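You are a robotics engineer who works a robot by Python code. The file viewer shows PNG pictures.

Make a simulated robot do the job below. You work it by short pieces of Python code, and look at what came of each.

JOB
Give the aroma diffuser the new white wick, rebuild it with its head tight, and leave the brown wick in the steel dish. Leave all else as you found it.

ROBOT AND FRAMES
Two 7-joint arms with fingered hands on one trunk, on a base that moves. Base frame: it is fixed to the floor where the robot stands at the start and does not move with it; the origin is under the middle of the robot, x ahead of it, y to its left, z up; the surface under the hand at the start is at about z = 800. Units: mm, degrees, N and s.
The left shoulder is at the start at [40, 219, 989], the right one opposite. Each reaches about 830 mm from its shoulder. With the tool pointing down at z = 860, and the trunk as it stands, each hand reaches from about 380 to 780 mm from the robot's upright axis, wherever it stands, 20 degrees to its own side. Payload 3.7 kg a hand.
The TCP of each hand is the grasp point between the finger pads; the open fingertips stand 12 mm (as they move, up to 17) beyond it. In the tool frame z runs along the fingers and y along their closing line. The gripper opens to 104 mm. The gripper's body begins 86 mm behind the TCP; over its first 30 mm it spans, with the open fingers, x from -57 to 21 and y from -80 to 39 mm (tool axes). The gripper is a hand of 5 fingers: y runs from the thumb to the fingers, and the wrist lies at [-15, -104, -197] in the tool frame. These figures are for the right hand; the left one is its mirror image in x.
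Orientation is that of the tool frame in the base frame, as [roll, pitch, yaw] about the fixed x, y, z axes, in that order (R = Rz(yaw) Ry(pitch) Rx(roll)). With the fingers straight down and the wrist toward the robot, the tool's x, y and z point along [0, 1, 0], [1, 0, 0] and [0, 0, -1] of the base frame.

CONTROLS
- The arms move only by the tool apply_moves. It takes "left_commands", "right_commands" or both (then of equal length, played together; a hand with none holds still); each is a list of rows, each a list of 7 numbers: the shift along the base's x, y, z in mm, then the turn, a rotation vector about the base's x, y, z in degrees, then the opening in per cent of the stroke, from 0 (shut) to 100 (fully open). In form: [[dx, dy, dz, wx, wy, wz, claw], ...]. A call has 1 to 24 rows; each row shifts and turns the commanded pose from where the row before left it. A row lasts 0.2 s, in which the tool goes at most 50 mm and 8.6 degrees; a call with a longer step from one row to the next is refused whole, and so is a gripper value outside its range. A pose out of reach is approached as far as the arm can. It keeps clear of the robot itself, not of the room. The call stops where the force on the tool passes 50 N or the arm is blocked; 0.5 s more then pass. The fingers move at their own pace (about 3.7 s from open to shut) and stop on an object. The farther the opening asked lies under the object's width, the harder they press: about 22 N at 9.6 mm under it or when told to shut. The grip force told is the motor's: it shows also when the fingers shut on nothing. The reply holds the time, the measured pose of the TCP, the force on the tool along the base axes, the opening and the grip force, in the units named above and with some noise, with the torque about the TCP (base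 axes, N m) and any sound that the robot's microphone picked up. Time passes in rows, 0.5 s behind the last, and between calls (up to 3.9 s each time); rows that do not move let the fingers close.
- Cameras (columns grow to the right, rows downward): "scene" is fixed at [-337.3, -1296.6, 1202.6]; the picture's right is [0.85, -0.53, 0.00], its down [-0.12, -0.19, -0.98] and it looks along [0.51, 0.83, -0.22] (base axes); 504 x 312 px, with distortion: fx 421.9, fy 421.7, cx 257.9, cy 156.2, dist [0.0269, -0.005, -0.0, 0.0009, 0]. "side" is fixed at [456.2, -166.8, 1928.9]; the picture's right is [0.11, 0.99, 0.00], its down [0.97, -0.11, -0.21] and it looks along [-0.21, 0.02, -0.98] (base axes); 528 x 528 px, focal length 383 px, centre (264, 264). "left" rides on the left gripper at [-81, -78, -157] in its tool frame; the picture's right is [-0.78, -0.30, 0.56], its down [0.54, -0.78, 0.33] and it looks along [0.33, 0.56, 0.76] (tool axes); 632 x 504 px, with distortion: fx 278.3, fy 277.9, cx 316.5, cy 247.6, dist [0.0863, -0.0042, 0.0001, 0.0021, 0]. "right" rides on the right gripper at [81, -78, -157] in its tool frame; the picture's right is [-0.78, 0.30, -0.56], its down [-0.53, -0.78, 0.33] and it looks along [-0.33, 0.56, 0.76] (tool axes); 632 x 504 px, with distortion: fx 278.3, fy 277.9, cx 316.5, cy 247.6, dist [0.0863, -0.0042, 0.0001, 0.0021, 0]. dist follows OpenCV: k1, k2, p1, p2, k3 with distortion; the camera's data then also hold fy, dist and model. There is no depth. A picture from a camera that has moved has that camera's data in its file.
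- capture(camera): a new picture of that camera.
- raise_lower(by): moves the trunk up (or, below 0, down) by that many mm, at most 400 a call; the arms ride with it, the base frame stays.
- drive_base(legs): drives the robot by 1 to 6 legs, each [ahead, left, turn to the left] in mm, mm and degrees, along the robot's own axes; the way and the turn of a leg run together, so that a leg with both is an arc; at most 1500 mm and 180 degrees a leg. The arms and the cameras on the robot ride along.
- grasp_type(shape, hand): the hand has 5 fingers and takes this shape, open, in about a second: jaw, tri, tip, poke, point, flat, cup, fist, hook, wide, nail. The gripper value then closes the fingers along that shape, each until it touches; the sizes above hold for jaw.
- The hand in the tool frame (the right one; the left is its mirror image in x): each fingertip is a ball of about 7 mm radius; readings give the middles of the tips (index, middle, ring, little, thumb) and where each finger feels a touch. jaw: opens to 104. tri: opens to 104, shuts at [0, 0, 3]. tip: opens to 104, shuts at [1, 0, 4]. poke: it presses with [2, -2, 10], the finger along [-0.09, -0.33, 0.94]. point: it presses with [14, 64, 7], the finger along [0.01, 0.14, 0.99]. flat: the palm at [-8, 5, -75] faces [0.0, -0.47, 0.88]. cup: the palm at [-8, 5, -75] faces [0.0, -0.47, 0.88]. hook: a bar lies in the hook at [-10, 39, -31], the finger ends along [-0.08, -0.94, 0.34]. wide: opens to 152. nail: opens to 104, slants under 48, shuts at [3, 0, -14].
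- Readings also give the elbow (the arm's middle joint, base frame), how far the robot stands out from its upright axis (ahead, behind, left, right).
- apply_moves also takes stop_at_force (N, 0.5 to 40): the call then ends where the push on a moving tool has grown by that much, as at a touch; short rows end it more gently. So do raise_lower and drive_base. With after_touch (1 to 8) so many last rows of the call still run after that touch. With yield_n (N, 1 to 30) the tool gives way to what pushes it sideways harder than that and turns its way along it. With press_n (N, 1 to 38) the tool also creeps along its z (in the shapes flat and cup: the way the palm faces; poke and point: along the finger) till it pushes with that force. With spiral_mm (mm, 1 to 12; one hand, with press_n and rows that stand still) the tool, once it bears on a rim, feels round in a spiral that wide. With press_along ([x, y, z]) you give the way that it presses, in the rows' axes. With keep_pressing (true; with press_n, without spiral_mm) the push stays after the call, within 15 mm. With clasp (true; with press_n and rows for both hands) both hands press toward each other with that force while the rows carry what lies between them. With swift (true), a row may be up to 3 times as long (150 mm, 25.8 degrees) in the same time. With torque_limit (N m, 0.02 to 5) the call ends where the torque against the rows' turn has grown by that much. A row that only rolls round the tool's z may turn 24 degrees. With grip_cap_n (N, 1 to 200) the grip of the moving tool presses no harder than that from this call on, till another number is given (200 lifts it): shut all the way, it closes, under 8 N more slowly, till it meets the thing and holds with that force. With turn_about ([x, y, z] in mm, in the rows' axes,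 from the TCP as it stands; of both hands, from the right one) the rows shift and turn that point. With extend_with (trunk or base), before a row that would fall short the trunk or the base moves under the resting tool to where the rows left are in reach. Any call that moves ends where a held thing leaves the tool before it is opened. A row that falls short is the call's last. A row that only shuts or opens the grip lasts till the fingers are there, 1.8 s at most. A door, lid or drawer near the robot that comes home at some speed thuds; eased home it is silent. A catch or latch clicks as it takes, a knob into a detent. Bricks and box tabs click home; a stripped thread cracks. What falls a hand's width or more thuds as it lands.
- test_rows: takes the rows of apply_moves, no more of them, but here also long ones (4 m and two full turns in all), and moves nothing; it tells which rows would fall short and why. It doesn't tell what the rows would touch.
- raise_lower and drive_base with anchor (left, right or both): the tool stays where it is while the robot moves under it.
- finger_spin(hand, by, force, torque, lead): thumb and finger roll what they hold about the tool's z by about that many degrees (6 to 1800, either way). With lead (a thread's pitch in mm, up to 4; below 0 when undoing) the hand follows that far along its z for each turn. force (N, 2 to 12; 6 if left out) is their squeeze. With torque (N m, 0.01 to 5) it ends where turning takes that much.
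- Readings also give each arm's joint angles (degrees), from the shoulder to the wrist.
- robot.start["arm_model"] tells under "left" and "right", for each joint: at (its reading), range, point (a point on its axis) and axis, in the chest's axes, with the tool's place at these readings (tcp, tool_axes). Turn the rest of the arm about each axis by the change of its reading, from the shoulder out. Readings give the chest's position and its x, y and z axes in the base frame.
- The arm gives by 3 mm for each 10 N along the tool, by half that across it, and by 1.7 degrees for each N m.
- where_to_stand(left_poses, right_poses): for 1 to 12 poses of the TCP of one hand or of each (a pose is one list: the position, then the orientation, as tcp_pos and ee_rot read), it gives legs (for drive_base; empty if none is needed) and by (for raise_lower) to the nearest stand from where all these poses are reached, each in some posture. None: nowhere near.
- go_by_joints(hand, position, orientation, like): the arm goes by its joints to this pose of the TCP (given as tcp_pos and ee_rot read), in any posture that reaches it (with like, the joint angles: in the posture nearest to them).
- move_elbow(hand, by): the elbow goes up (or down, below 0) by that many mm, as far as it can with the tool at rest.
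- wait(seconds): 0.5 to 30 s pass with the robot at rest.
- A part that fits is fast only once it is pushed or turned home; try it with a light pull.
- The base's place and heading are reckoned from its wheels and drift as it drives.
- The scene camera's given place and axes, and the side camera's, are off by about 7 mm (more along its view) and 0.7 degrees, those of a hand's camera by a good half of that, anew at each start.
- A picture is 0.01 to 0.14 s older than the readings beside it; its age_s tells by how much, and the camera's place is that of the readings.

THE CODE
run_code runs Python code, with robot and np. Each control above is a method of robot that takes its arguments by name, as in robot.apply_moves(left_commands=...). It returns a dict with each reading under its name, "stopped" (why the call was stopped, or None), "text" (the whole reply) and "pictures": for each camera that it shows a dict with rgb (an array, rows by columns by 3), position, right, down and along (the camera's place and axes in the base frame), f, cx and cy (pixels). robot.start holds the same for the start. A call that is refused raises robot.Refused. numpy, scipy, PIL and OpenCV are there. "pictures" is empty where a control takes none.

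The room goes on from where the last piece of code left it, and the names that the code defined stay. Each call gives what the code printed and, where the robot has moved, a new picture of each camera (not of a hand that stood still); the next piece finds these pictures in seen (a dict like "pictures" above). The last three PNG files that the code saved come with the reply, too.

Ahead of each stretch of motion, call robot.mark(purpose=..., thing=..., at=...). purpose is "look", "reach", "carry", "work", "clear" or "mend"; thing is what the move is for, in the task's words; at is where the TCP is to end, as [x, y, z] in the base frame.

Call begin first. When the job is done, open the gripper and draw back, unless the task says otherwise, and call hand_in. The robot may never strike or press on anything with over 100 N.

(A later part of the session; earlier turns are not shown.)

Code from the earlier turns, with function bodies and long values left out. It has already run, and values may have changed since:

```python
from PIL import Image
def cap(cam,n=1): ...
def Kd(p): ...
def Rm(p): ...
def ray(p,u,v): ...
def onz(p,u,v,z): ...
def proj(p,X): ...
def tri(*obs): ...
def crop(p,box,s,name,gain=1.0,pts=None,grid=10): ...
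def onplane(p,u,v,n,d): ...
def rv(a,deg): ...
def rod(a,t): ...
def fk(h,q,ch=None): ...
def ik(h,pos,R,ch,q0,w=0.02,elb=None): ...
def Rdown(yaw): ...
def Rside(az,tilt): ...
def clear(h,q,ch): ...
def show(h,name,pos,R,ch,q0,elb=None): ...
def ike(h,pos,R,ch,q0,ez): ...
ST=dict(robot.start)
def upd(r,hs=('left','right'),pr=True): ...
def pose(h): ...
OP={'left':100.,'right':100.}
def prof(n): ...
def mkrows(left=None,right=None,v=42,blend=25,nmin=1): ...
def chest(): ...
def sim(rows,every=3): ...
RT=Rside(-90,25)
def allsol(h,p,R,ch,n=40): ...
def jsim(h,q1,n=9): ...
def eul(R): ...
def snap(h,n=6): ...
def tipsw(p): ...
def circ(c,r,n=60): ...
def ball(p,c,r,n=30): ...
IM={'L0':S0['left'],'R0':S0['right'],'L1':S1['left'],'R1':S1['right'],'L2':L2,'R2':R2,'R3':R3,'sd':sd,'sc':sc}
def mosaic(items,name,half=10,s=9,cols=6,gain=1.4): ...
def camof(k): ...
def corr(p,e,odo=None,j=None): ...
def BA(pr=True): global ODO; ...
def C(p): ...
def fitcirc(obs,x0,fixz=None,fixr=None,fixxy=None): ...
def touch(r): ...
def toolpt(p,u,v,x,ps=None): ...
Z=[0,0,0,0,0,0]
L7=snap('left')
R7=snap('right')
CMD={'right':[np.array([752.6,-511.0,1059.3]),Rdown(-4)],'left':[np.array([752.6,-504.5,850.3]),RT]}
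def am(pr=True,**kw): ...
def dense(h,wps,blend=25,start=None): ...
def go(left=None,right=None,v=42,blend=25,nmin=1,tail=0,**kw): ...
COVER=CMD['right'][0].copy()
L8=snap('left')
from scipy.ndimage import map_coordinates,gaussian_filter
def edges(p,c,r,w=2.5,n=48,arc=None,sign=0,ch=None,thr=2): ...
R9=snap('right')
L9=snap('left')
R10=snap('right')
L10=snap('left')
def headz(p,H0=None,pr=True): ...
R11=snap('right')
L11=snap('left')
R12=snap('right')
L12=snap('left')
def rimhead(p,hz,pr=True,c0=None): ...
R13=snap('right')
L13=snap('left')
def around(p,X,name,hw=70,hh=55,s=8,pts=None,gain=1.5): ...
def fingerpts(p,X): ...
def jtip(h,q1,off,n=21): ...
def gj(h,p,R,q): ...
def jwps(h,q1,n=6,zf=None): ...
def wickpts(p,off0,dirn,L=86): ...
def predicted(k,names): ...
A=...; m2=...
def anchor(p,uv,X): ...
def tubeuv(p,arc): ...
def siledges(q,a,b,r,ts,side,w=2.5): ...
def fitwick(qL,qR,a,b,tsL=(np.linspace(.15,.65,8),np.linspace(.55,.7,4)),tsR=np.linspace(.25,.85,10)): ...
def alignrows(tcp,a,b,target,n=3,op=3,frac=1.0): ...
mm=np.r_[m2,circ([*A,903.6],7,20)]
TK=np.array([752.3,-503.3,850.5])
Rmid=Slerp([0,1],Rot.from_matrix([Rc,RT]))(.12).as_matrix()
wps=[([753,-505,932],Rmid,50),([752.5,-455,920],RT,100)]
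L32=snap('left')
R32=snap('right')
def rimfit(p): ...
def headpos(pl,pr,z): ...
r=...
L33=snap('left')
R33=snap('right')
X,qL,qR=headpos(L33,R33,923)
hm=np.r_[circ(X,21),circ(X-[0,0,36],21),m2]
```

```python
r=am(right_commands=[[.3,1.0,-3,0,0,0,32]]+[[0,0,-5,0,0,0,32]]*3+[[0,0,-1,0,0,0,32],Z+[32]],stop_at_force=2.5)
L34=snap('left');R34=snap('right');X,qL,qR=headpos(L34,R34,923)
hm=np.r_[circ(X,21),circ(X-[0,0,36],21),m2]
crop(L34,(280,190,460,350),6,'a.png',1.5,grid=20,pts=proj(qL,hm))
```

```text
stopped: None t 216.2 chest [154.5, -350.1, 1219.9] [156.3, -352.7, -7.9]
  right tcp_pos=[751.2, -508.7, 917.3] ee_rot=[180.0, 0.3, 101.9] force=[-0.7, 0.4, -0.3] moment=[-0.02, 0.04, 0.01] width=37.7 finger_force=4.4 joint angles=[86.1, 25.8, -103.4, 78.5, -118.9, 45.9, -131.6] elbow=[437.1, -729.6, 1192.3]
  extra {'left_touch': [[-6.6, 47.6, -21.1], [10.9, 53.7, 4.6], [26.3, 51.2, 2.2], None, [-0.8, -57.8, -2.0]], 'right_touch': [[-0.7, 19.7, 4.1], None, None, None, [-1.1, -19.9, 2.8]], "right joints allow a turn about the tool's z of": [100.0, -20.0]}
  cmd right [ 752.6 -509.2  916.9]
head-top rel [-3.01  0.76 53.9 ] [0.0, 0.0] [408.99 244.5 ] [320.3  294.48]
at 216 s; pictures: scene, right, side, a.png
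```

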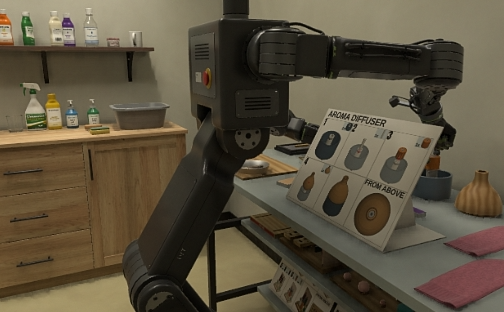

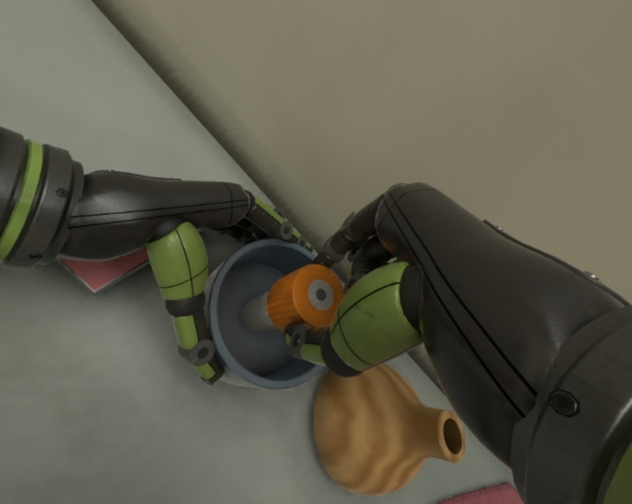

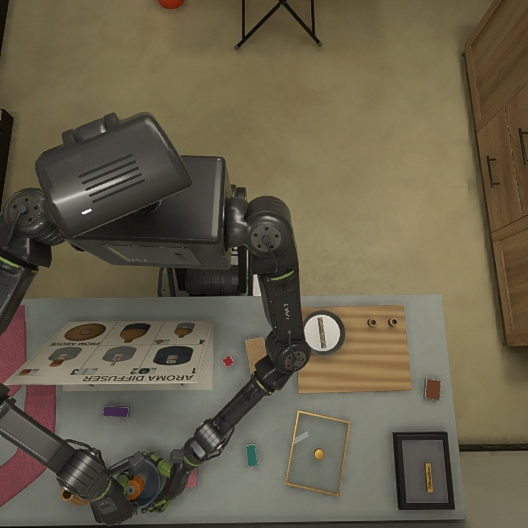

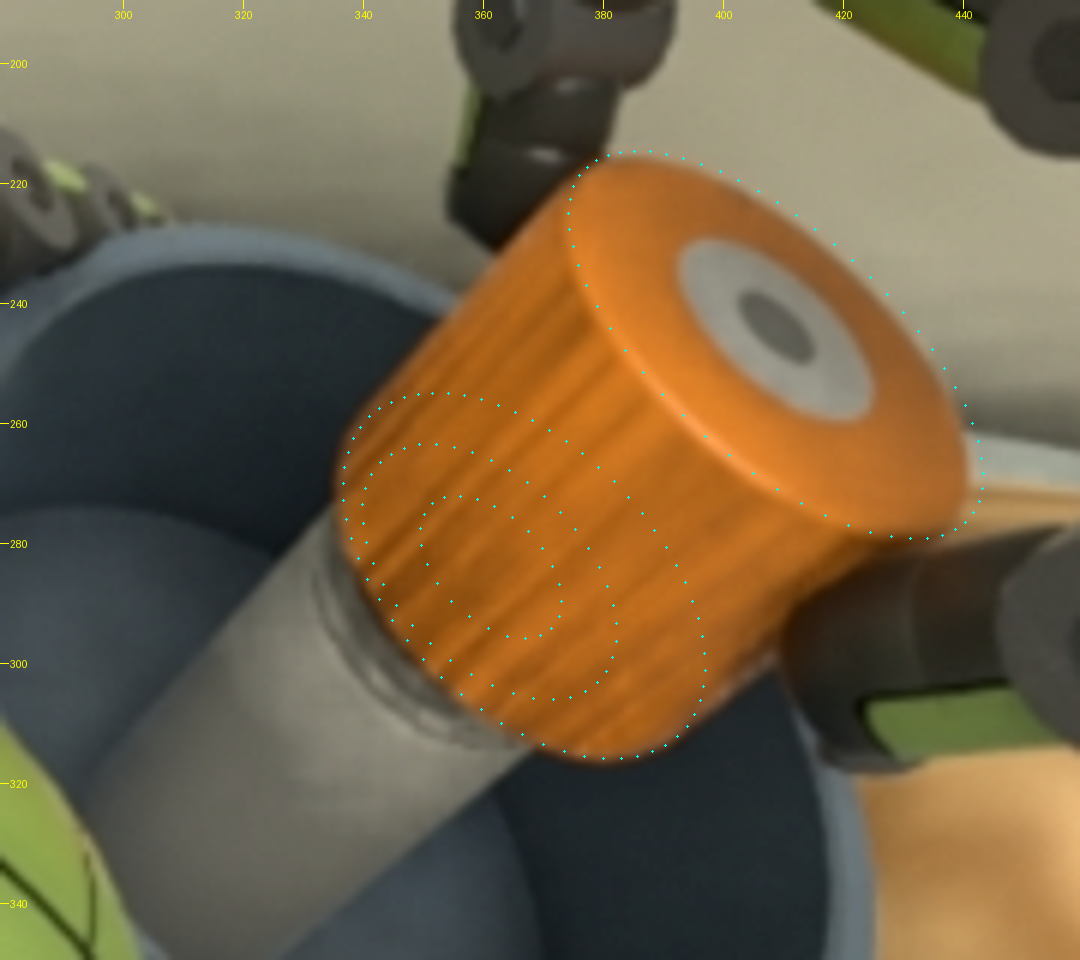

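```python
r=am(right_commands=[[1,-.2,-1.5,0,0,0,32],[1,-.1,-1.5,0,0,0,32],Z+[32]],stop_at_force=2.5)
L35=snap('left');R35=snap('right');X,qL,qR=headpos(L35,R35,921)
hm=np.r_[circ(X,21),circ(X-[0,0,36],21),m2]
crop(L35,(280,190,460,350),6,'a.png',1.5,grid=20,pts=proj(qL,hm))
```

```text
stopped: None t 216.9 chest [154.4, -350.0, 1219.9] [156.2, -352.7, -7.9]
  right tcp_pos=[754.0, -510.1, 914.0] ee_rot=[180.0, 0.3, 101.9] force=[-0.1, 0.5, -1.3] moment=[0.01, -0.02, 0.01] width=37.7 finger_force=4.4 joint angles=[85.7, 25.5, -103.5, 77.7, -118.8, 45.5, -132.0] elbow=[436.0, -730.0, 1193.3]
  extra {'left_touch': [[-8.0, 48.4, -20.6], [10.9, 53.9, 4.2], [26.5, 50.3, 2.1], None, [-0.5, -58.2, -2.3]], 'right_touch': [[-1.2, 19.5, 4.0], None, None, None, [-0.7, -20.5, 2.9]], "right joints allow a turn about the tool's z of": [100.0, -20.0]}
  cmd right [ 754.6 -509.5  913.9]
head-top rel [-7.10e-01 -4.00e-02  5.04e+01] [0.0, 0.0] [404.12 246.18] [320.3  294.46]
at 217 s; pictures: scene, right, side, a.png
```

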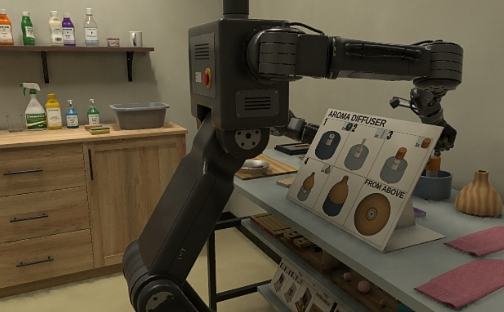

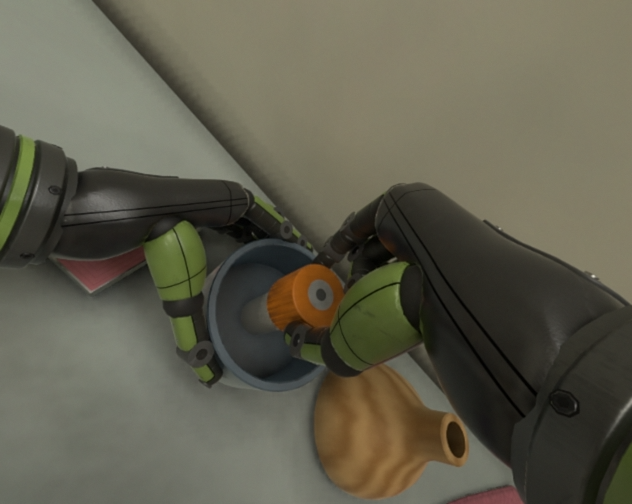

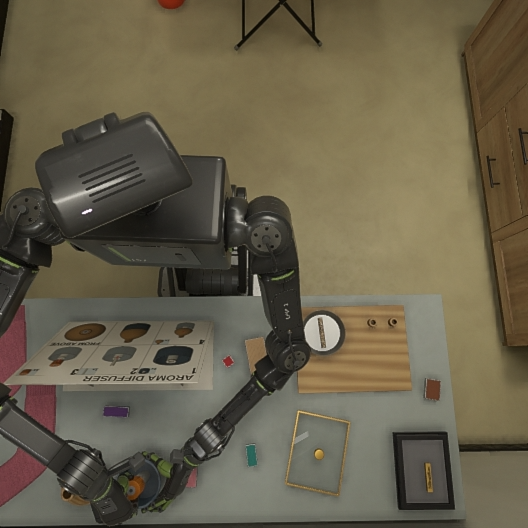

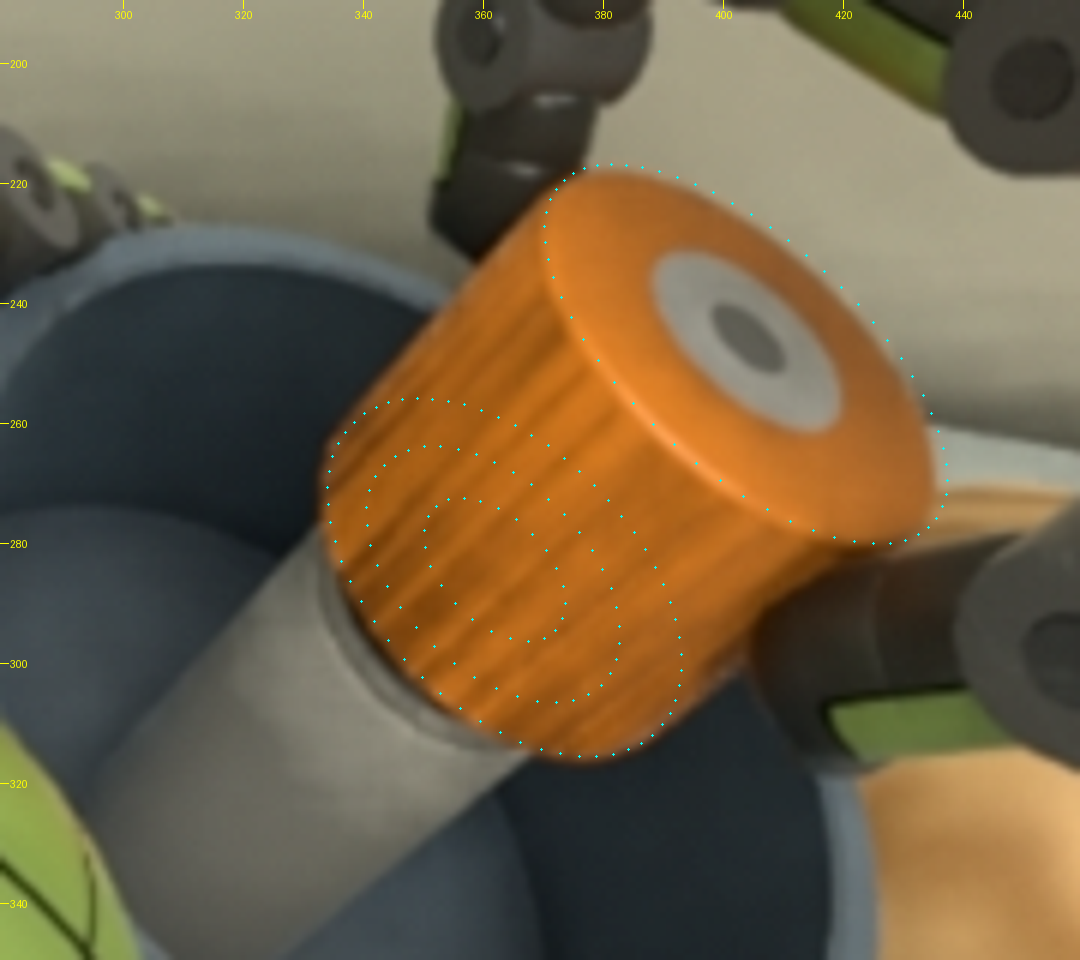

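```python
r=am(right_commands=[[0,0,-1.2,0,0,0,32]]*7,stop_at_force=2)
L36=snap('left');R36=snap('right');X,qL,qR=headpos(L36,R36,917)
hm=np.r_[circ(X,21),circ(X-[0,0,36],21)]
crop(L36,(280,190,460,350),6,'a.png',1.5,grid=20,pts=proj(qL,hm))
```

```text
stopped: stopped in row 7 (right hand): the force on the tool changed by as much as was asked; the commanded pose now lies on the row's line, as far along as the tool got t 219.0 chest [154.0, -350.1, 1219.9] [156.2, -352.7, -7.9]
  right tcp_pos=[754.8, -509.6, 907.9] ee_rot=[180.0, 0.3, 101.9] force=[1.4, 0.3, 1.8] moment=[0.01, 0.02, 0.01] width=35.8 finger_force=6.2 joint angles=[85.1, 25.2, -103.6, 77.0, -119.2, 44.9, -132.0] elbow=[437.4, -728.5, 1190.3]
  extra {'left_touch': [[-8.8, 48.0, -22.8], [10.7, 55.0, 4.3], [26.7, 51.8, 2.5], None, [-0.6, -57.9, -0.8]], 'right_touch': [[-1.9, 19.8, 3.6], None, None, None, [-0.2, -21.0, 3.4]], "right joints allow a turn about the tool's z of": [100.0, -20.0], 'stopped in row 7 (right hand)': "the force on the tool changed by as much as was asked; the commanded pose now lies on the row's line, as far along as the tool got"}
  cmd right [ 754.8 -509.6  907.9]
head-top rel [-0.61  0.36 44.7 ] [0.1, 0.1] [395.53 251.67] [319.72 294.31]
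at 219 s; pictures: scene, right, side, a.png
```

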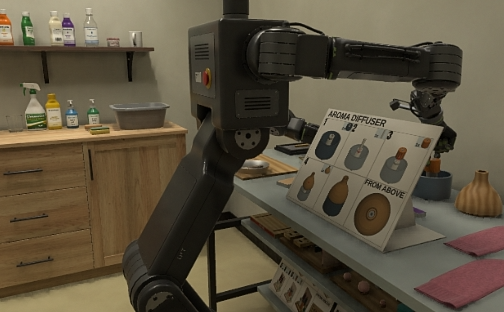

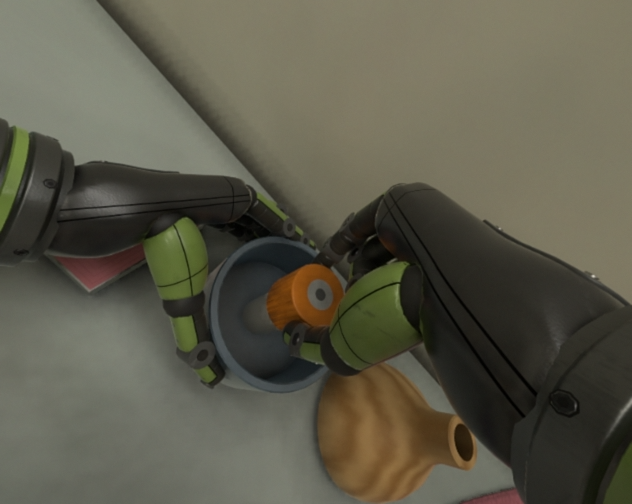

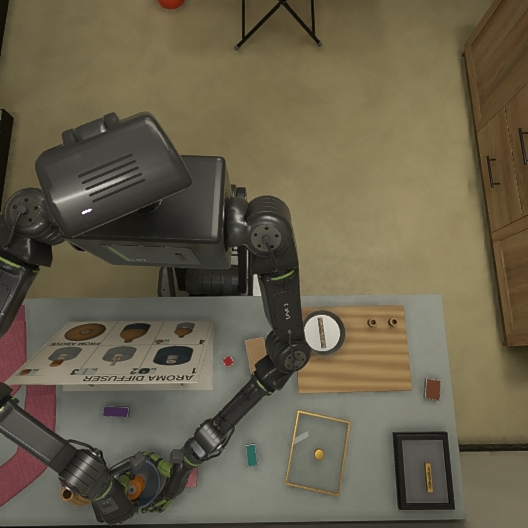

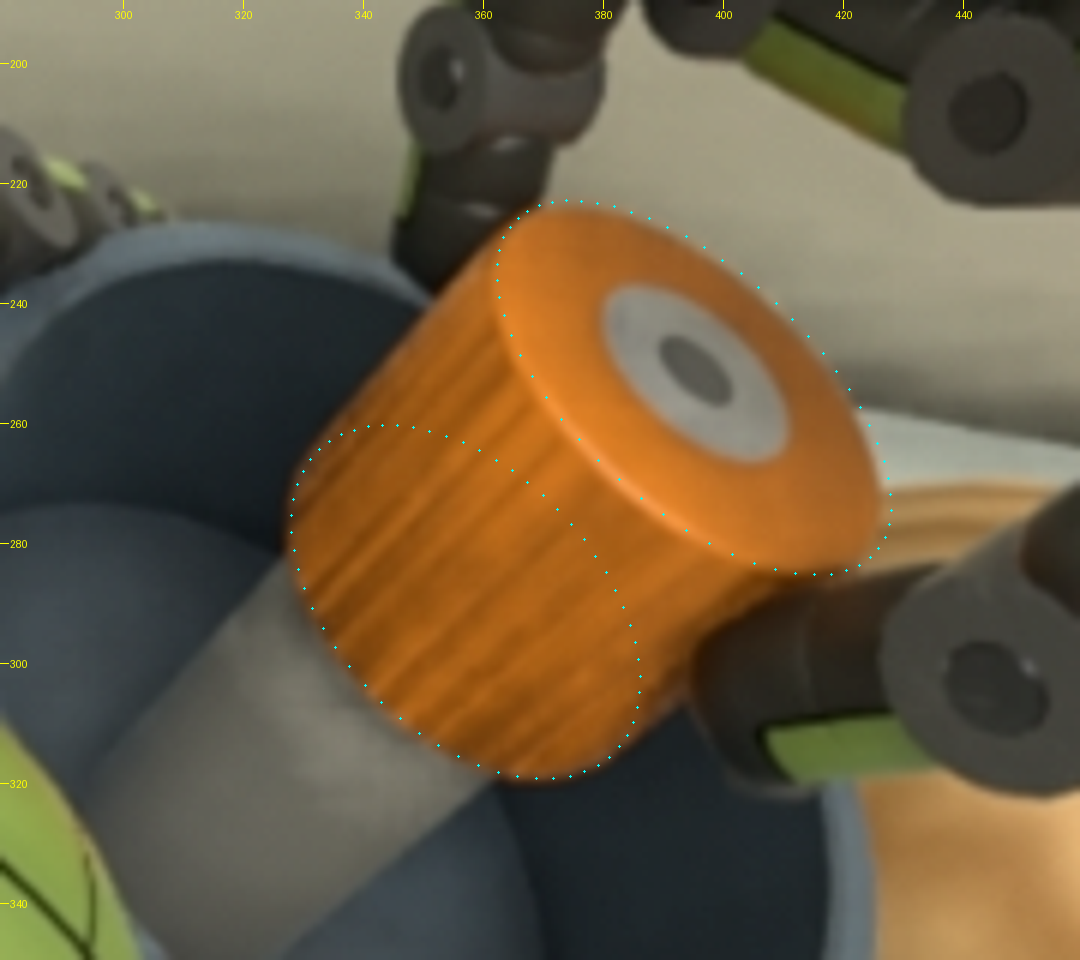

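```python
robot.mark(purpose='work',thing='diffuser head (screw on)',at=[754,-510,902])
r=upd(robot.finger_spin(hand='right',by=420,force=8,torque=0.15,lead=3));print(r['text'][-160:])
L37=snap('left');R37=snap('right');X,qL,qR=headpos(L37,R37,913)
hm=np.r_[circ(X,21),circ(X-[0,0,36],21)]
crop(L37,(280,190,460,350),6,'a.png',1.5,grid=20,pts=proj(qL,hm))
```

```text
stopped: None t 243.3 chest [154.4, -350.2, 1219.9] [156.3, -352.7, -7.9]
  left tcp_pos=[755.4, -499.6, 851.2] ee_rot=[-179.6, 64.8, 90.7] force=[-1.4, 2.0, 2.4] moment=[0.01, 0.08, 0.04] width=109.1 finger_force=13.7 joint angles=[46.6, 14.5, -69.5, 59.8, 43.8, -5.2, 80.7] elbow=[458.1, -107.9, 1011.3]
  right tcp_pos=[754.4, -511.1, 905.5] ee_rot=[180.0, 0.3, 101.9] force=[0.5, 0.1, 0.6] moment=[0.0, -0.02, -0.02] width=41.2 finger_force=0.0 joint angles=[84.7, 25.0, -103.7, 76.7, -119.5, 44.5, -131.9] elbow=[439.7, -726.3, 1187.6]
  extra {'left_touch': [[-8.0, 48.0, -20.7], [10.1, 54.3, 4.0], [26.0, 52.0, 3.5], None, [-0.7, -57.7, -2.5]], 'fingers rolled': 421.0, 'strokes': 12}
0]
chest position: [154.4, -350.2, 1219.9]
chest axes: [[0.991, -0.1336, -0.003], [0.1336, 0.991, 0.0], [0.003, -0.0004, 1.0]]
fingers rolled: 421.0
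strokes: 12
head-top rel [-0.41  0.16 39.8 ] [0.1, 0.1] [390.27 257.37] [318.48 295.47]
at 243 s; pictures: scene, right, side, a.png
```

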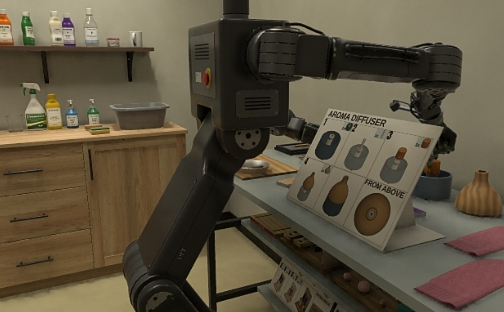

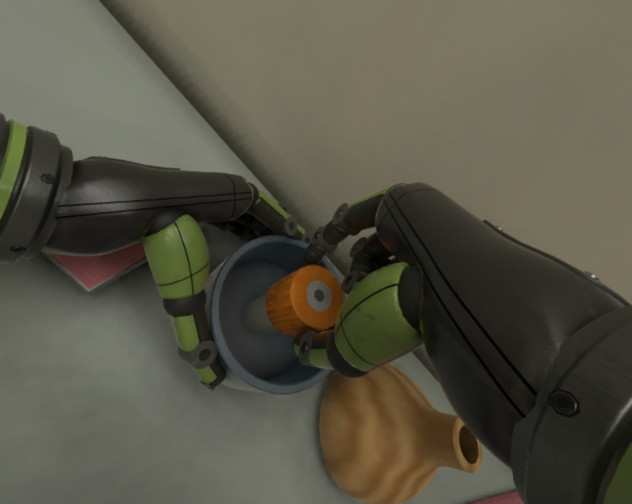

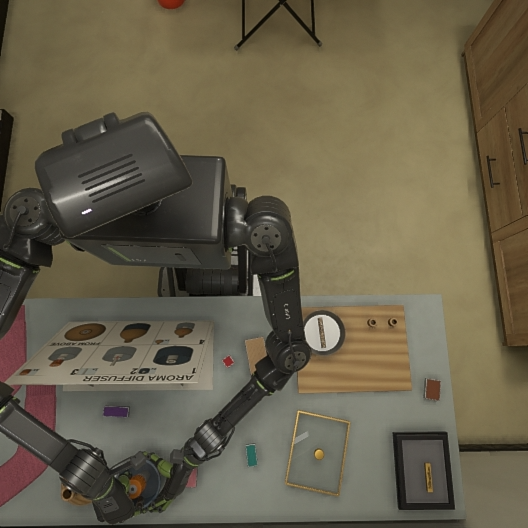

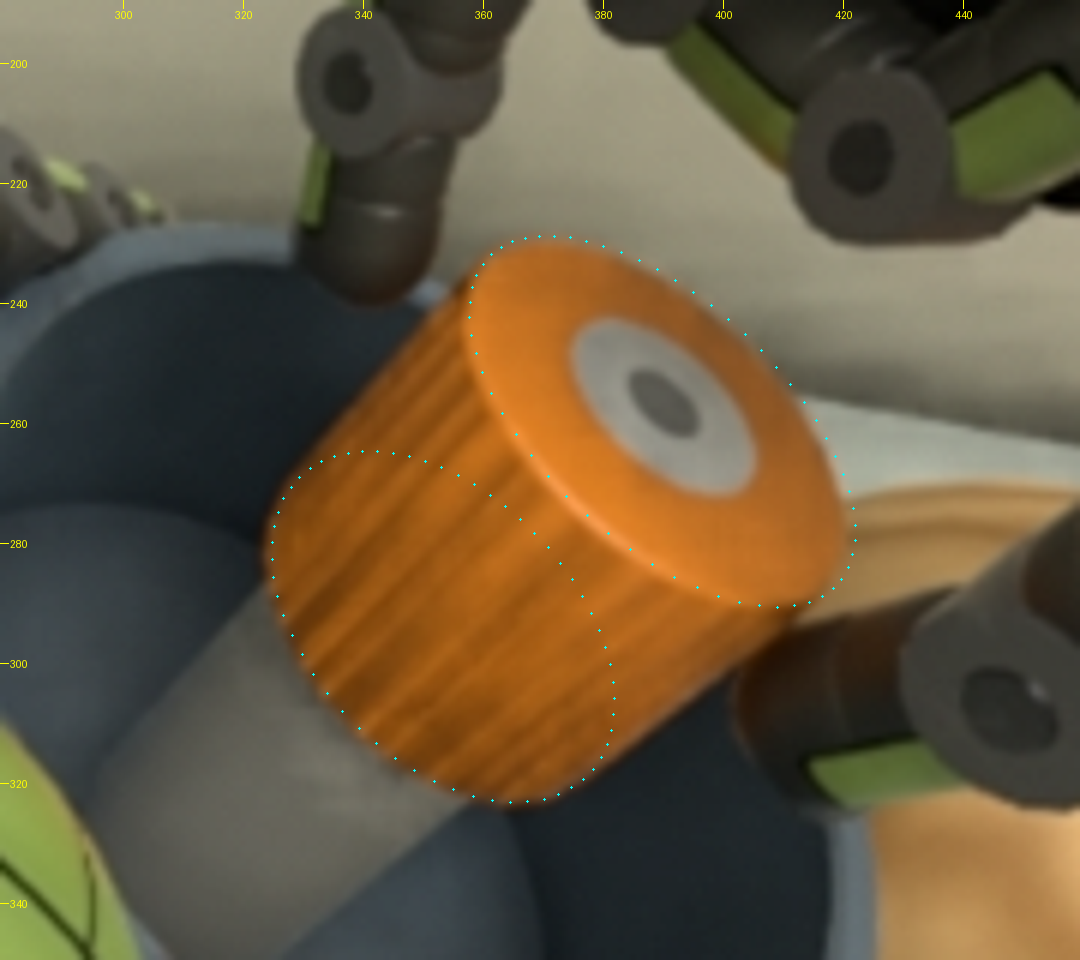

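```python
r=upd(robot.finger_spin(hand='right',by=400,force=10,torque=0.3,lead=3));print(r['text'][-260:]);print(ST['right_fingertips'])
L38=snap('left',8);R38=snap('right',8);X,qL,qR=headpos(L38,R38,911)
hm=np.r_[circ(X,21),circ(X-[0,0,36],21)]
crop(L38,(280,190,460,350),6,'a.png',1.5,grid=20,pts=proj(qL,hm))
def unwrap(q,X,a0=55,a1=195):
    an=np.radians(np.arange(a0,a1,.25));zs=np.arange(-4,-33,-.5)
    Pp=np.array([[X[0]+21*np.cos(a),X[1]+21*np.sin(a),X[2]+z] for z in zs for a in an]);uv=proj(q,Pp)
    g=map_coordinates(q['rgb'][...,0].astype(float),[uv[:,1],uv[:,0]],order=3).reshape(len(zs),len(an))
    return g/gaussian_filter(g,(8,30))
def strips(lst,name):
    U=[]
    for pl,pr_,z in lst:
        X,qL,_=headpos(pl,pr_,z);U.append(unwrap(qL,X))
    Image.fromarray(np.clip((np.concatenate([np.r_[u,np.zeros((3,u.shape[1]))] for u in U])-1)*600+128,0,255).astype(np.uint8)).resize((1120,122*len(U))).save(name);return U
U=strips([(L9,R9,911),(L11,R11,912),(L12,R12,916),(L13,R13,923),(L36,R36,917),(L37,R37,912),(L38,R38,911)],'b.png')
```

```text
stopped: the twist at the wrist rose to the torque asked for t 271.0 chest [154.8, -350.1, 1219.9] [156.2, -352.8, -7.9]
  left tcp_pos=[755.1, -499.6, 851.2] ee_rot=[-179.3, 64.8, 90.6] force=[0.7, 1.6, 1.9] moment=[0.06, 0.06, -0.16] width=109.4 finger_force=14.4 joint angles=[47.1, 14.7, -70.4, 59.8, 44.3, -4.9, 80.8] elbow=[459.9, -108.7, 1013.0]
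  right tcp_pos=[757.1, -506.8, 902.6] ee_rot=[179.6, 0.0, 60.6] force=[0.1, 0.1, 0.3] moment=[-0.01, 0.04, 0.03] width=46.5 finger_force=0.0 joint angles=[83.2, 14.6, -102.1, 72.2, -131.4, 72.1, -87.9] elbow=[459.9, -671.7, 1177.6]
  extra {'left_mean force': [0.42, 0.63, 1.3], 'left_touch': [[-7.9, 48.2, -22.0], [9.4, 53.6, 5.1], [26.4, 52.5, 3.2], None, [-1.5, -57.9, -0.8]], 'right_mean force': [1.19, 1.11, -0.3], 'fingers rolled': 183.0, 'strokes': 7}
ds out: [693.0, 300.0, 359.0, 352.0]
chest position: [154.8, -350.1, 1219.9]
chest axes: [[0.991, -0.1338, -0.0034], [0.1338, 0.991, -0.0002], [0.0034, -0.0003, 1.0]]
fingers rolled: 183.0
strokes: 7
stopped: the twist at the wrist rose to the torque asked for
[[0.3, 29.1, 3.8], [-7.9, -3.9, -48.2], [-25.3, -5.4, -57.8], [-35.6, -8.6, -64.3], [0.2, -31.5, 2.5]]
Traceback (most recent call last):
  File "code67", line 2, in <module>
    L38=snap('left',8);R38=snap('right',8);X,qL,qR=headpos(L38,R38,911)
                                                   ~~~~~~~^^^^^^^^^^^^^
  File "code61", line 12, in headpos
    uL=headz(pl,[*A,z])[0];uR=headz(pr,[*A,z])[0];X,e=tri((qL,*uL),(qR,*uR))
       ~~~~~^^^^^^^^^^^
  File "code30", line 8, in headz
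    ok=[i for i in range(1,n) if 300<st[i,4]<1300];i=min(ok,key=lambda i:np.linalg.norm(ce[i]-uv));return ce[i].round(2),st[i,4]
                                                     ~~~^^^^^^^^^^^^^^^^^^^^^^^^^^^^^^^^^^^^^^^^^^
ValueError: min() iterable argument is empty
at 271 s; pictures: scene, right, side
```

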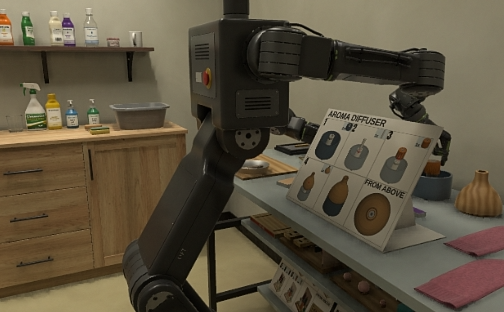

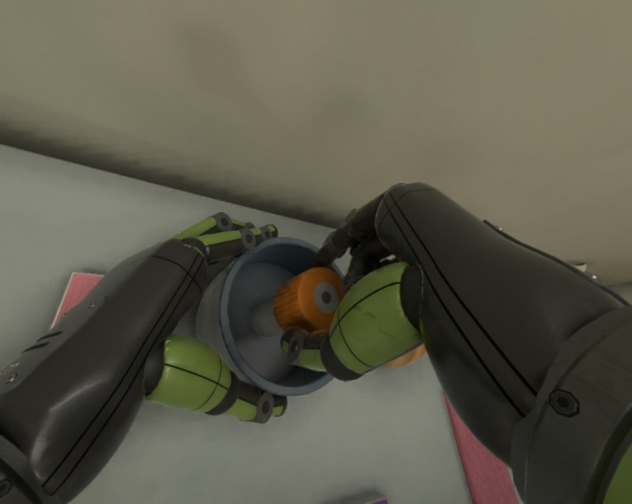

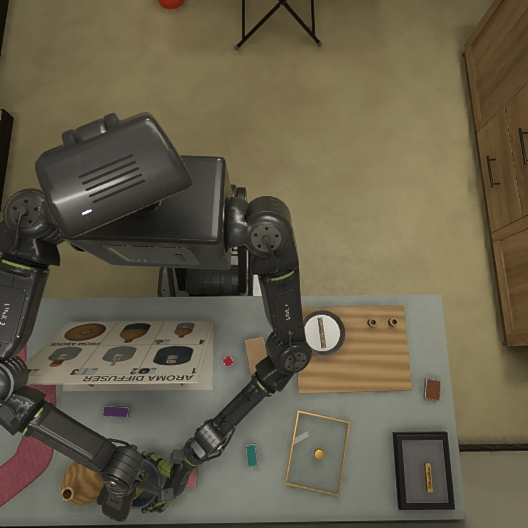

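```python
crop(L38,(0,0,632,504),1.8,'a.png',1.5,grid=0)
def headbottom(pl,z0):
    q=anchor(pl,rimfit(pl),[*A,872.]);x=np.array([*A,z0-36,21.])
    for w in(3,1.5):
        e=edges(q,x[:3],x[3],w,120,lambda uv,a:75<a<150,ch=[-.5,0,1]);x,rm=fitcirc([(q,e)],x,fixxy=A,fixr=21.)
    return round(x[2]+36-872,2),rm,len(e)
for n,pl,z in(('L7',L7,911),('L8',L8,911),('L9',L9,911),('L10',L10,911),('L11',L11,912),('L12',L12,916),('L36',L36,917),('L37',L37,912),('L38',L38,911)): print(n,headbottom(pl,z))
def unwrap(q,X,a0=55,a1=195):
    an=np.radians(np.arange(a0,a1,.25));zs=np.arange(-4,-33,-.5)
    Pp=np.array([[X[0]+21*np.cos(a),X[1]+21*np.sin(a),X[2]+z] for z in zs for a in an]);uv=proj(q,Pp)
    g=map_coordinates(q['rgb'][...,0].astype(float),[uv[:,1],uv[:,0]],order=3).reshape(len(zs),len(an))
    return g/gaussian_filter(g,(8,30))
def strips(lst,name):
    U=[]
    for pl,z in lst:
        U.append(unwrap(anchor(pl,rimfit(pl),[*A,872.]),[*A,872+headbottom(pl,z)[0]]))
    Image.fromarray(np.clip((np.concatenate([np.r_[u,np.zeros((3,u.shape[1]))] for u in U])-1)*900+128,0,255).astype(np.uint8)).resize((1120,122*len(U))).save(name);return U
U=strips([(L8,911),(L9,911),(L11,912),(L12,916),(L36,917),(L37,912),(L38,911)],'b.png')
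```

```text
L7 (np.float64(37.63), np.float64(0.16), 24)
L8 (np.float64(37.65), np.float64(0.14), 24)
L9 (np.float64(37.71), np.float64(0.13), 24)
L10 (np.float64(37.8), np.float64(0.18), 24)
L11 (np.float64(39.25), np.float64(0.23), 24)
L12 (np.float64(42.66), np.float64(0.3), 24)
L36 (np.float64(43.74), np.float64(0.15), 24)
L37 (np.float64(38.92), np.float64(0.16), 24)
L38 (np.float64(37.65), np.float64(0.12), 24)
at 271 s; pictures: a.png, b.png
```

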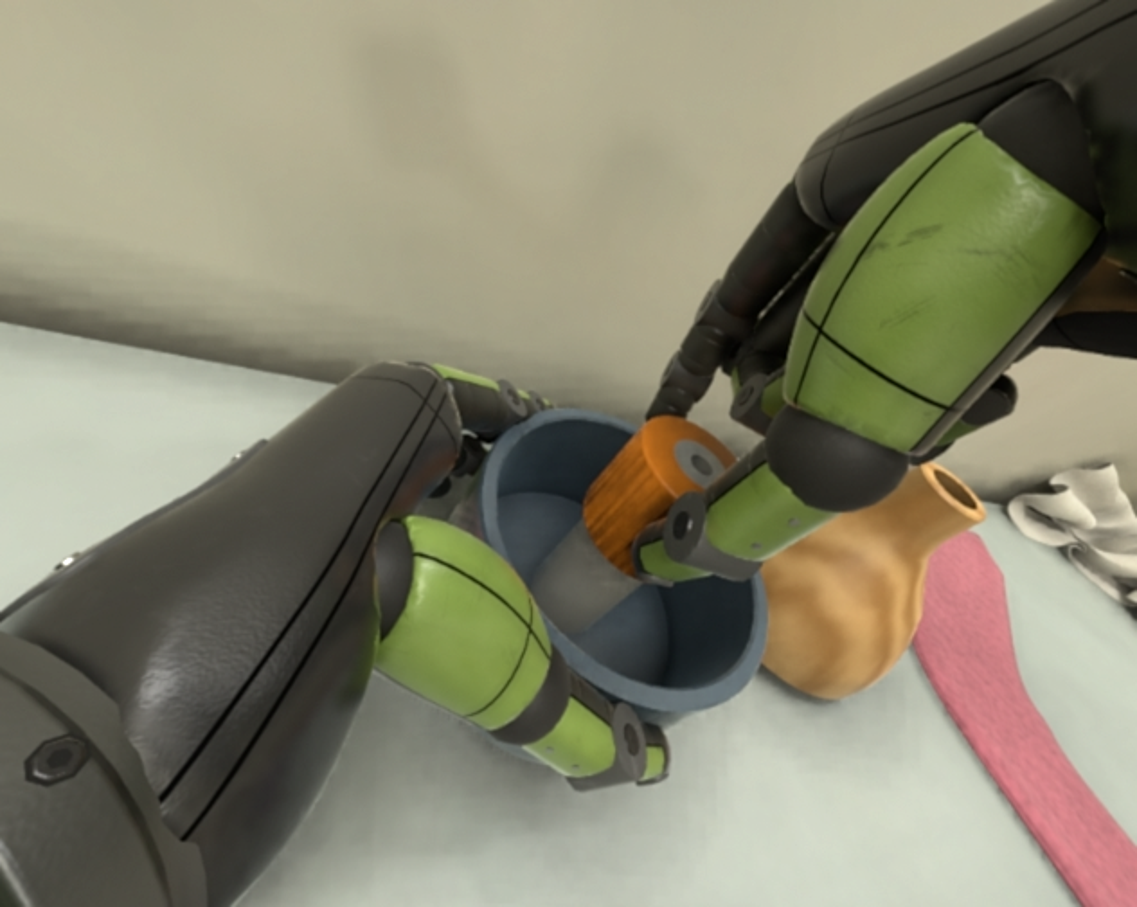

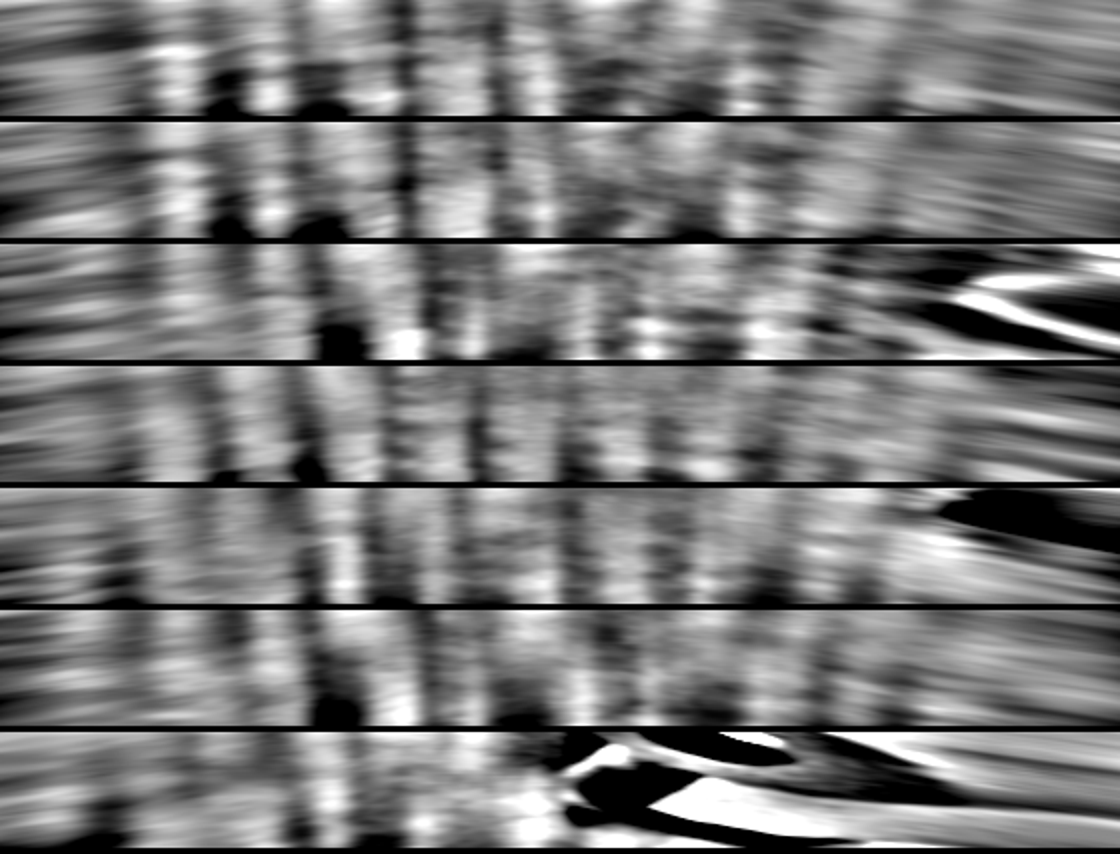

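```python
CMD['right']=list(pose('right'));OP['right']=60
robot.mark(purpose='clear',thing='diffuser head',at=[756,-509,945])
r=am(right_commands=[Z+[58]],pr=False)
robot.mark(purpose='reach',thing='diffuser cover',at=[float(x) for x in COVER])
r=go(right=[([756,-509,950],Rdown(-24),75),([748.3,-664.6,950],Rdown(-4),95),([748.3,-664.6,938],None,100)],v=34,blend=12)
upd(robot.grasp_type(shape='tri',hand='right'),['right']);OP['right']=100
L39=snap('left',8);R39=snap('right',6)
print(headbottom(L39,911));U=strips([(L8,911),(L36,917),(L39,911)],'b.png')
NK=np.array([748.8,-664.8,912.5]);cm=np.r_[circ(NK,15,40),circ(NK,10.5,30)]
around(R39,NK,'a.png',pts=cm);around(L39,NK,'c.png',pts=cm)
```

```text
stopped: None t 273.6 chest [155.4, -350.7, 1219.8] [156.3, -352.7, -7.9]
  right tcp_pos=[747.4, -666.0, 938.8] ee_rot=[180.0, -0.2, 85.7] force=[-0.2, 1.0, 0.3] moment=[-0.03, 0.02, -0.03] width=95.4 finger_force=0.0 joint angles=[86.9, 41.8, -100.6, 79.9, -117.3, 48.5, -131.9] elbow=[382.2, -801.4, 1202.5]
  extra {'left_touch': [[-8.4, 47.5, -20.5], [11.3, 53.4, 3.6], [26.1, 51.6, 4.0], None, [-0.8, -57.8, -2.1]], "right joints allow a turn about the tool's z of": [100.0, -20.0]}
  cmd right [ 748.3 -664.6  938. ]
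stopped: None t 274.7 chest [155.5, -350.6, 1219.8] [156.2, -352.7, -7.9]
  right tcp_pos=[747.2, -666.1, 938.6] ee_rot=[-180.0, -0.3, 85.6] force=[-0.1, 0.5, -0.9] moment=[-0.06, -0.01, -0.03] width=100.3 finger_force=0.1 joint angles=[86.9, 41.8, -100.6, 79.9, -117.4, 48.6, -131.7] elbow=[382.2, -801.4, 1202.5]
  extra {'left_touch': [[-8.5, 48.5, -20.5], [10.7, 54.3, 4.3], [26.2, 51.9, 3.9], None, [-0.6, -58.4, -2.1]]}
(np.float64(37.77), np.float64(0.24), 24)
at 275 s; pictures: scene, right, side, b.png, a.png, c.png
```

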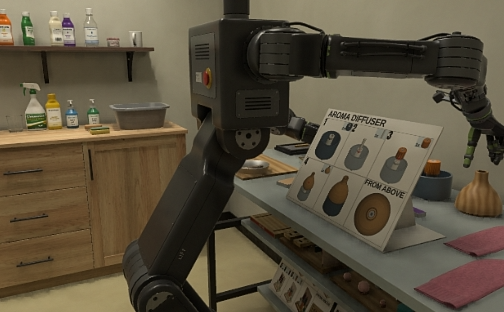

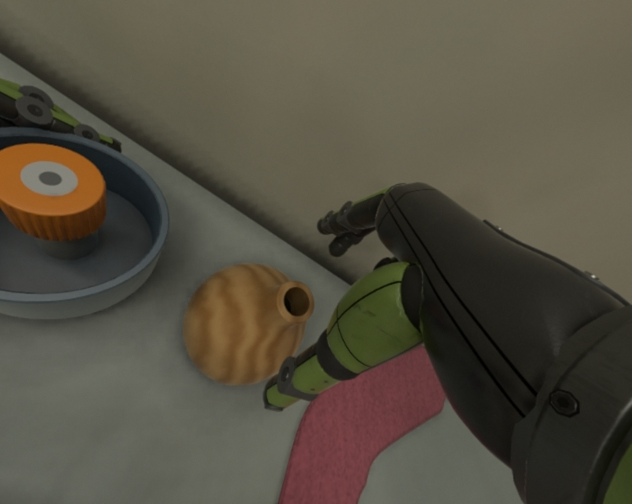

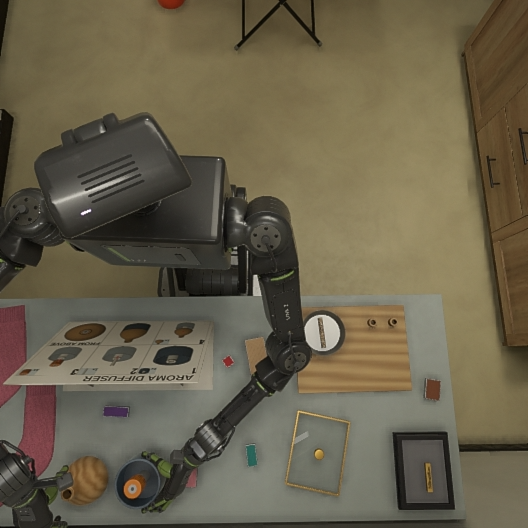

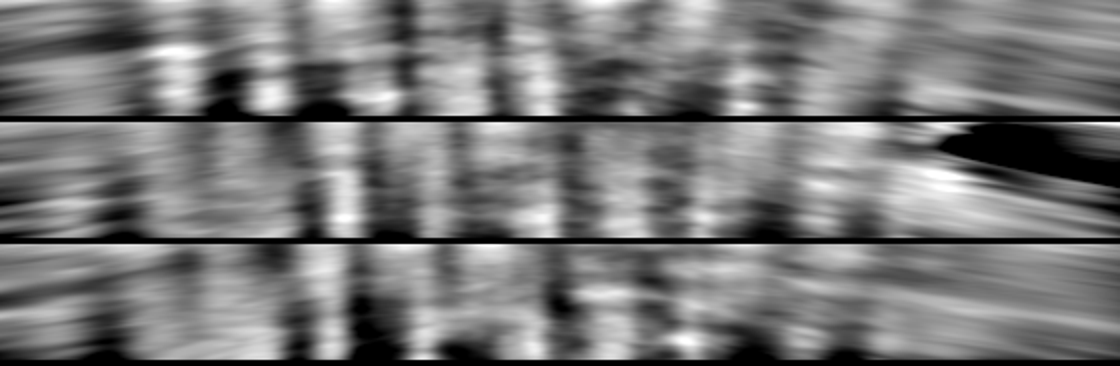

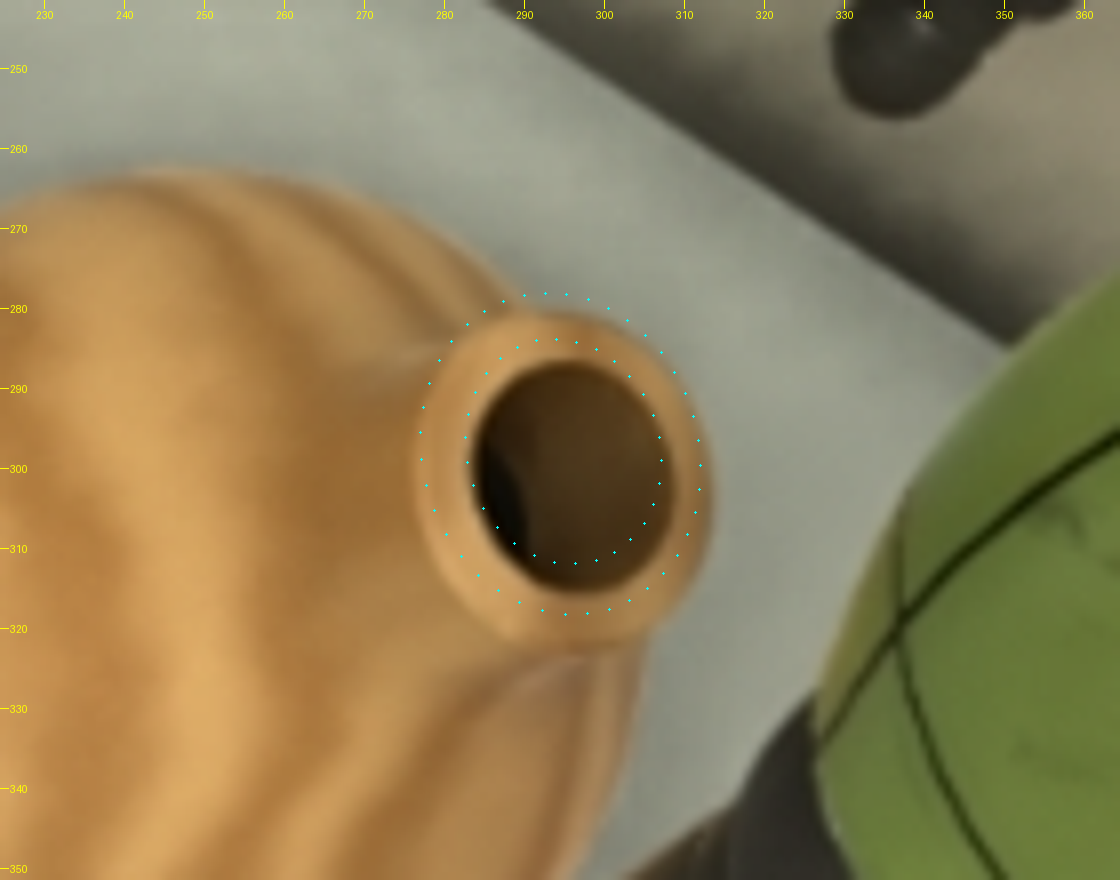

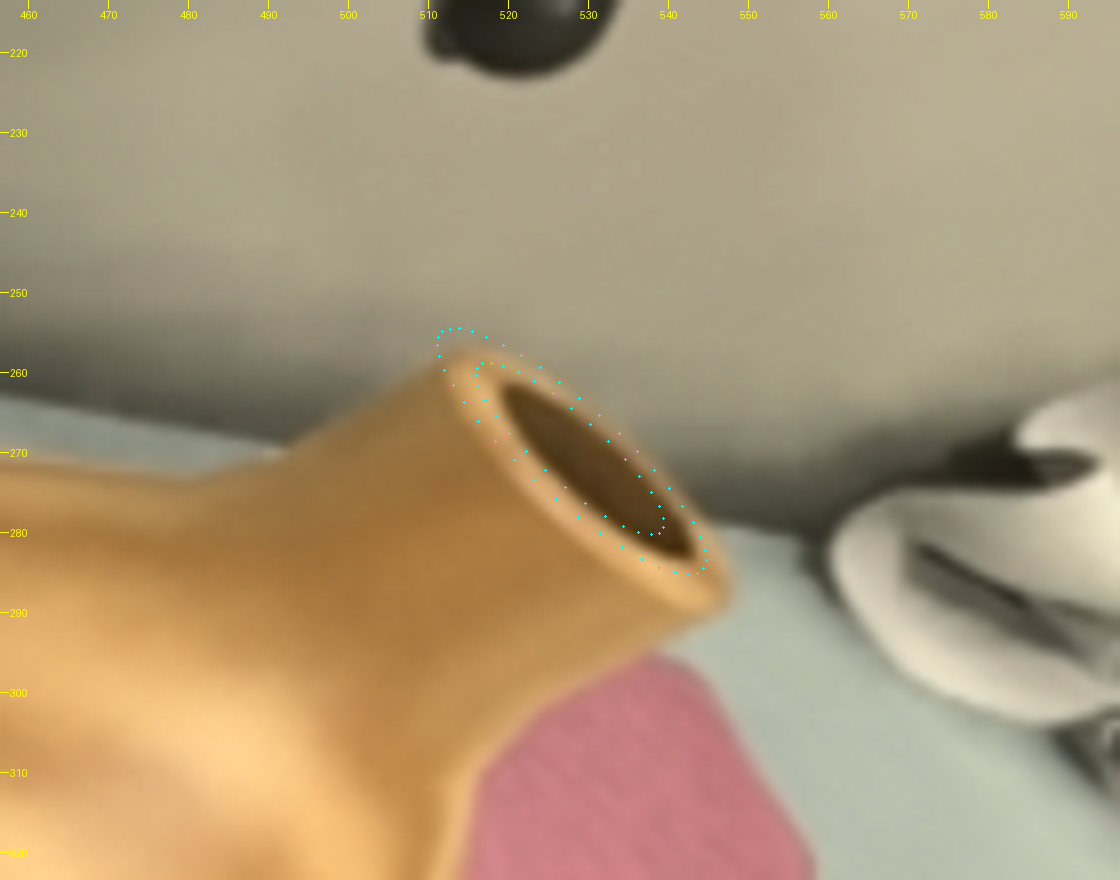

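```python
NK,e=tri((C(R39),296.2,301),(C(L39),531.3,272.4));print(NK,e)
CMD['right']=[np.array([747.4,-665.9,938.7]),pose('right')[1]];OP['right']=52
r=go(right=[([NK[0]-.2,NK[1]+.3,904],Rdown(-4),52)],v=8,tail=1)
r=am(right_commands=[Z+[15],Z+[15]],grip_cap_n=14)
R40=snap('right',4);around(R40,NK,'a.png');around(R7,R7['tcp']+[0,0,8],'b.png')
```

```text
[ 746.3 -666.2  912.6] [0.4, 0.4]
stopped: None t 276.6 chest [155.5, -350.6, 1219.8] [156.2, -352.7, -7.9]
  right tcp_pos=[747.7, -664.9, 902.6] ee_rot=[179.8, -0.1, 86.0] force=[0.1, -0.3, -0.3] moment=[0.0, 0.0, 0.02] width=52.3 finger_force=0.2 joint angles=[83.2, 40.8, -101.4, 78.0, -120.8, 44.8, -130.2] elbow=[383.8, -797.5, 1184.8]
  extra {'left_touch': [[-9.5, 47.8, -20.2], [11.1, 53.8, 4.0], [25.6, 50.7, 3.5], None, [-1.1, -59.0, -3.2]], "right joints allow a turn about the tool's z of": [100.0, -20.0]}
  cmd right [ 746.1 -665.9  904. ]
stopped: None t 278.3 chest [155.3, -350.5, 1219.8] [156.2, -352.7, -7.9]
  right tcp_pos=[747.6, -664.7, 902.7] ee_rot=[179.6, -0.1, 86.0] force=[0.9, 0.6, 0.6] moment=[-0.02, 0.02, 0.01] width=22.8 finger_force=14.4 joint angles=[83.2, 40.8, -101.4, 78.0, -120.8, 44.8, -130.2] elbow=[383.8, -797.5, 1184.8]
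  extra {'left_mean force': [1.18, 2.64, 1.43], 'left_touch': [[-8.1, 48.2, -21.2], [11.6, 55.7, 3.9], [25.3, 51.8, 2.4], None, [-1.2, -57.4, -2.3]], 'right_mean force': [0.2, 0.13, -0.03], 'right_touch': [[6.8, 13.8, 4.4], [-6.8, 14.8, 4.9], None, None, [-0.7, -15.7, 3.2]], "right joints allow a turn about the tool's z of": [100.0, -20.0]}
  cmd right [ 746.1 -665.9  904. ]
at 278 s; pictures: scene, right, side, a.png, b.png
```

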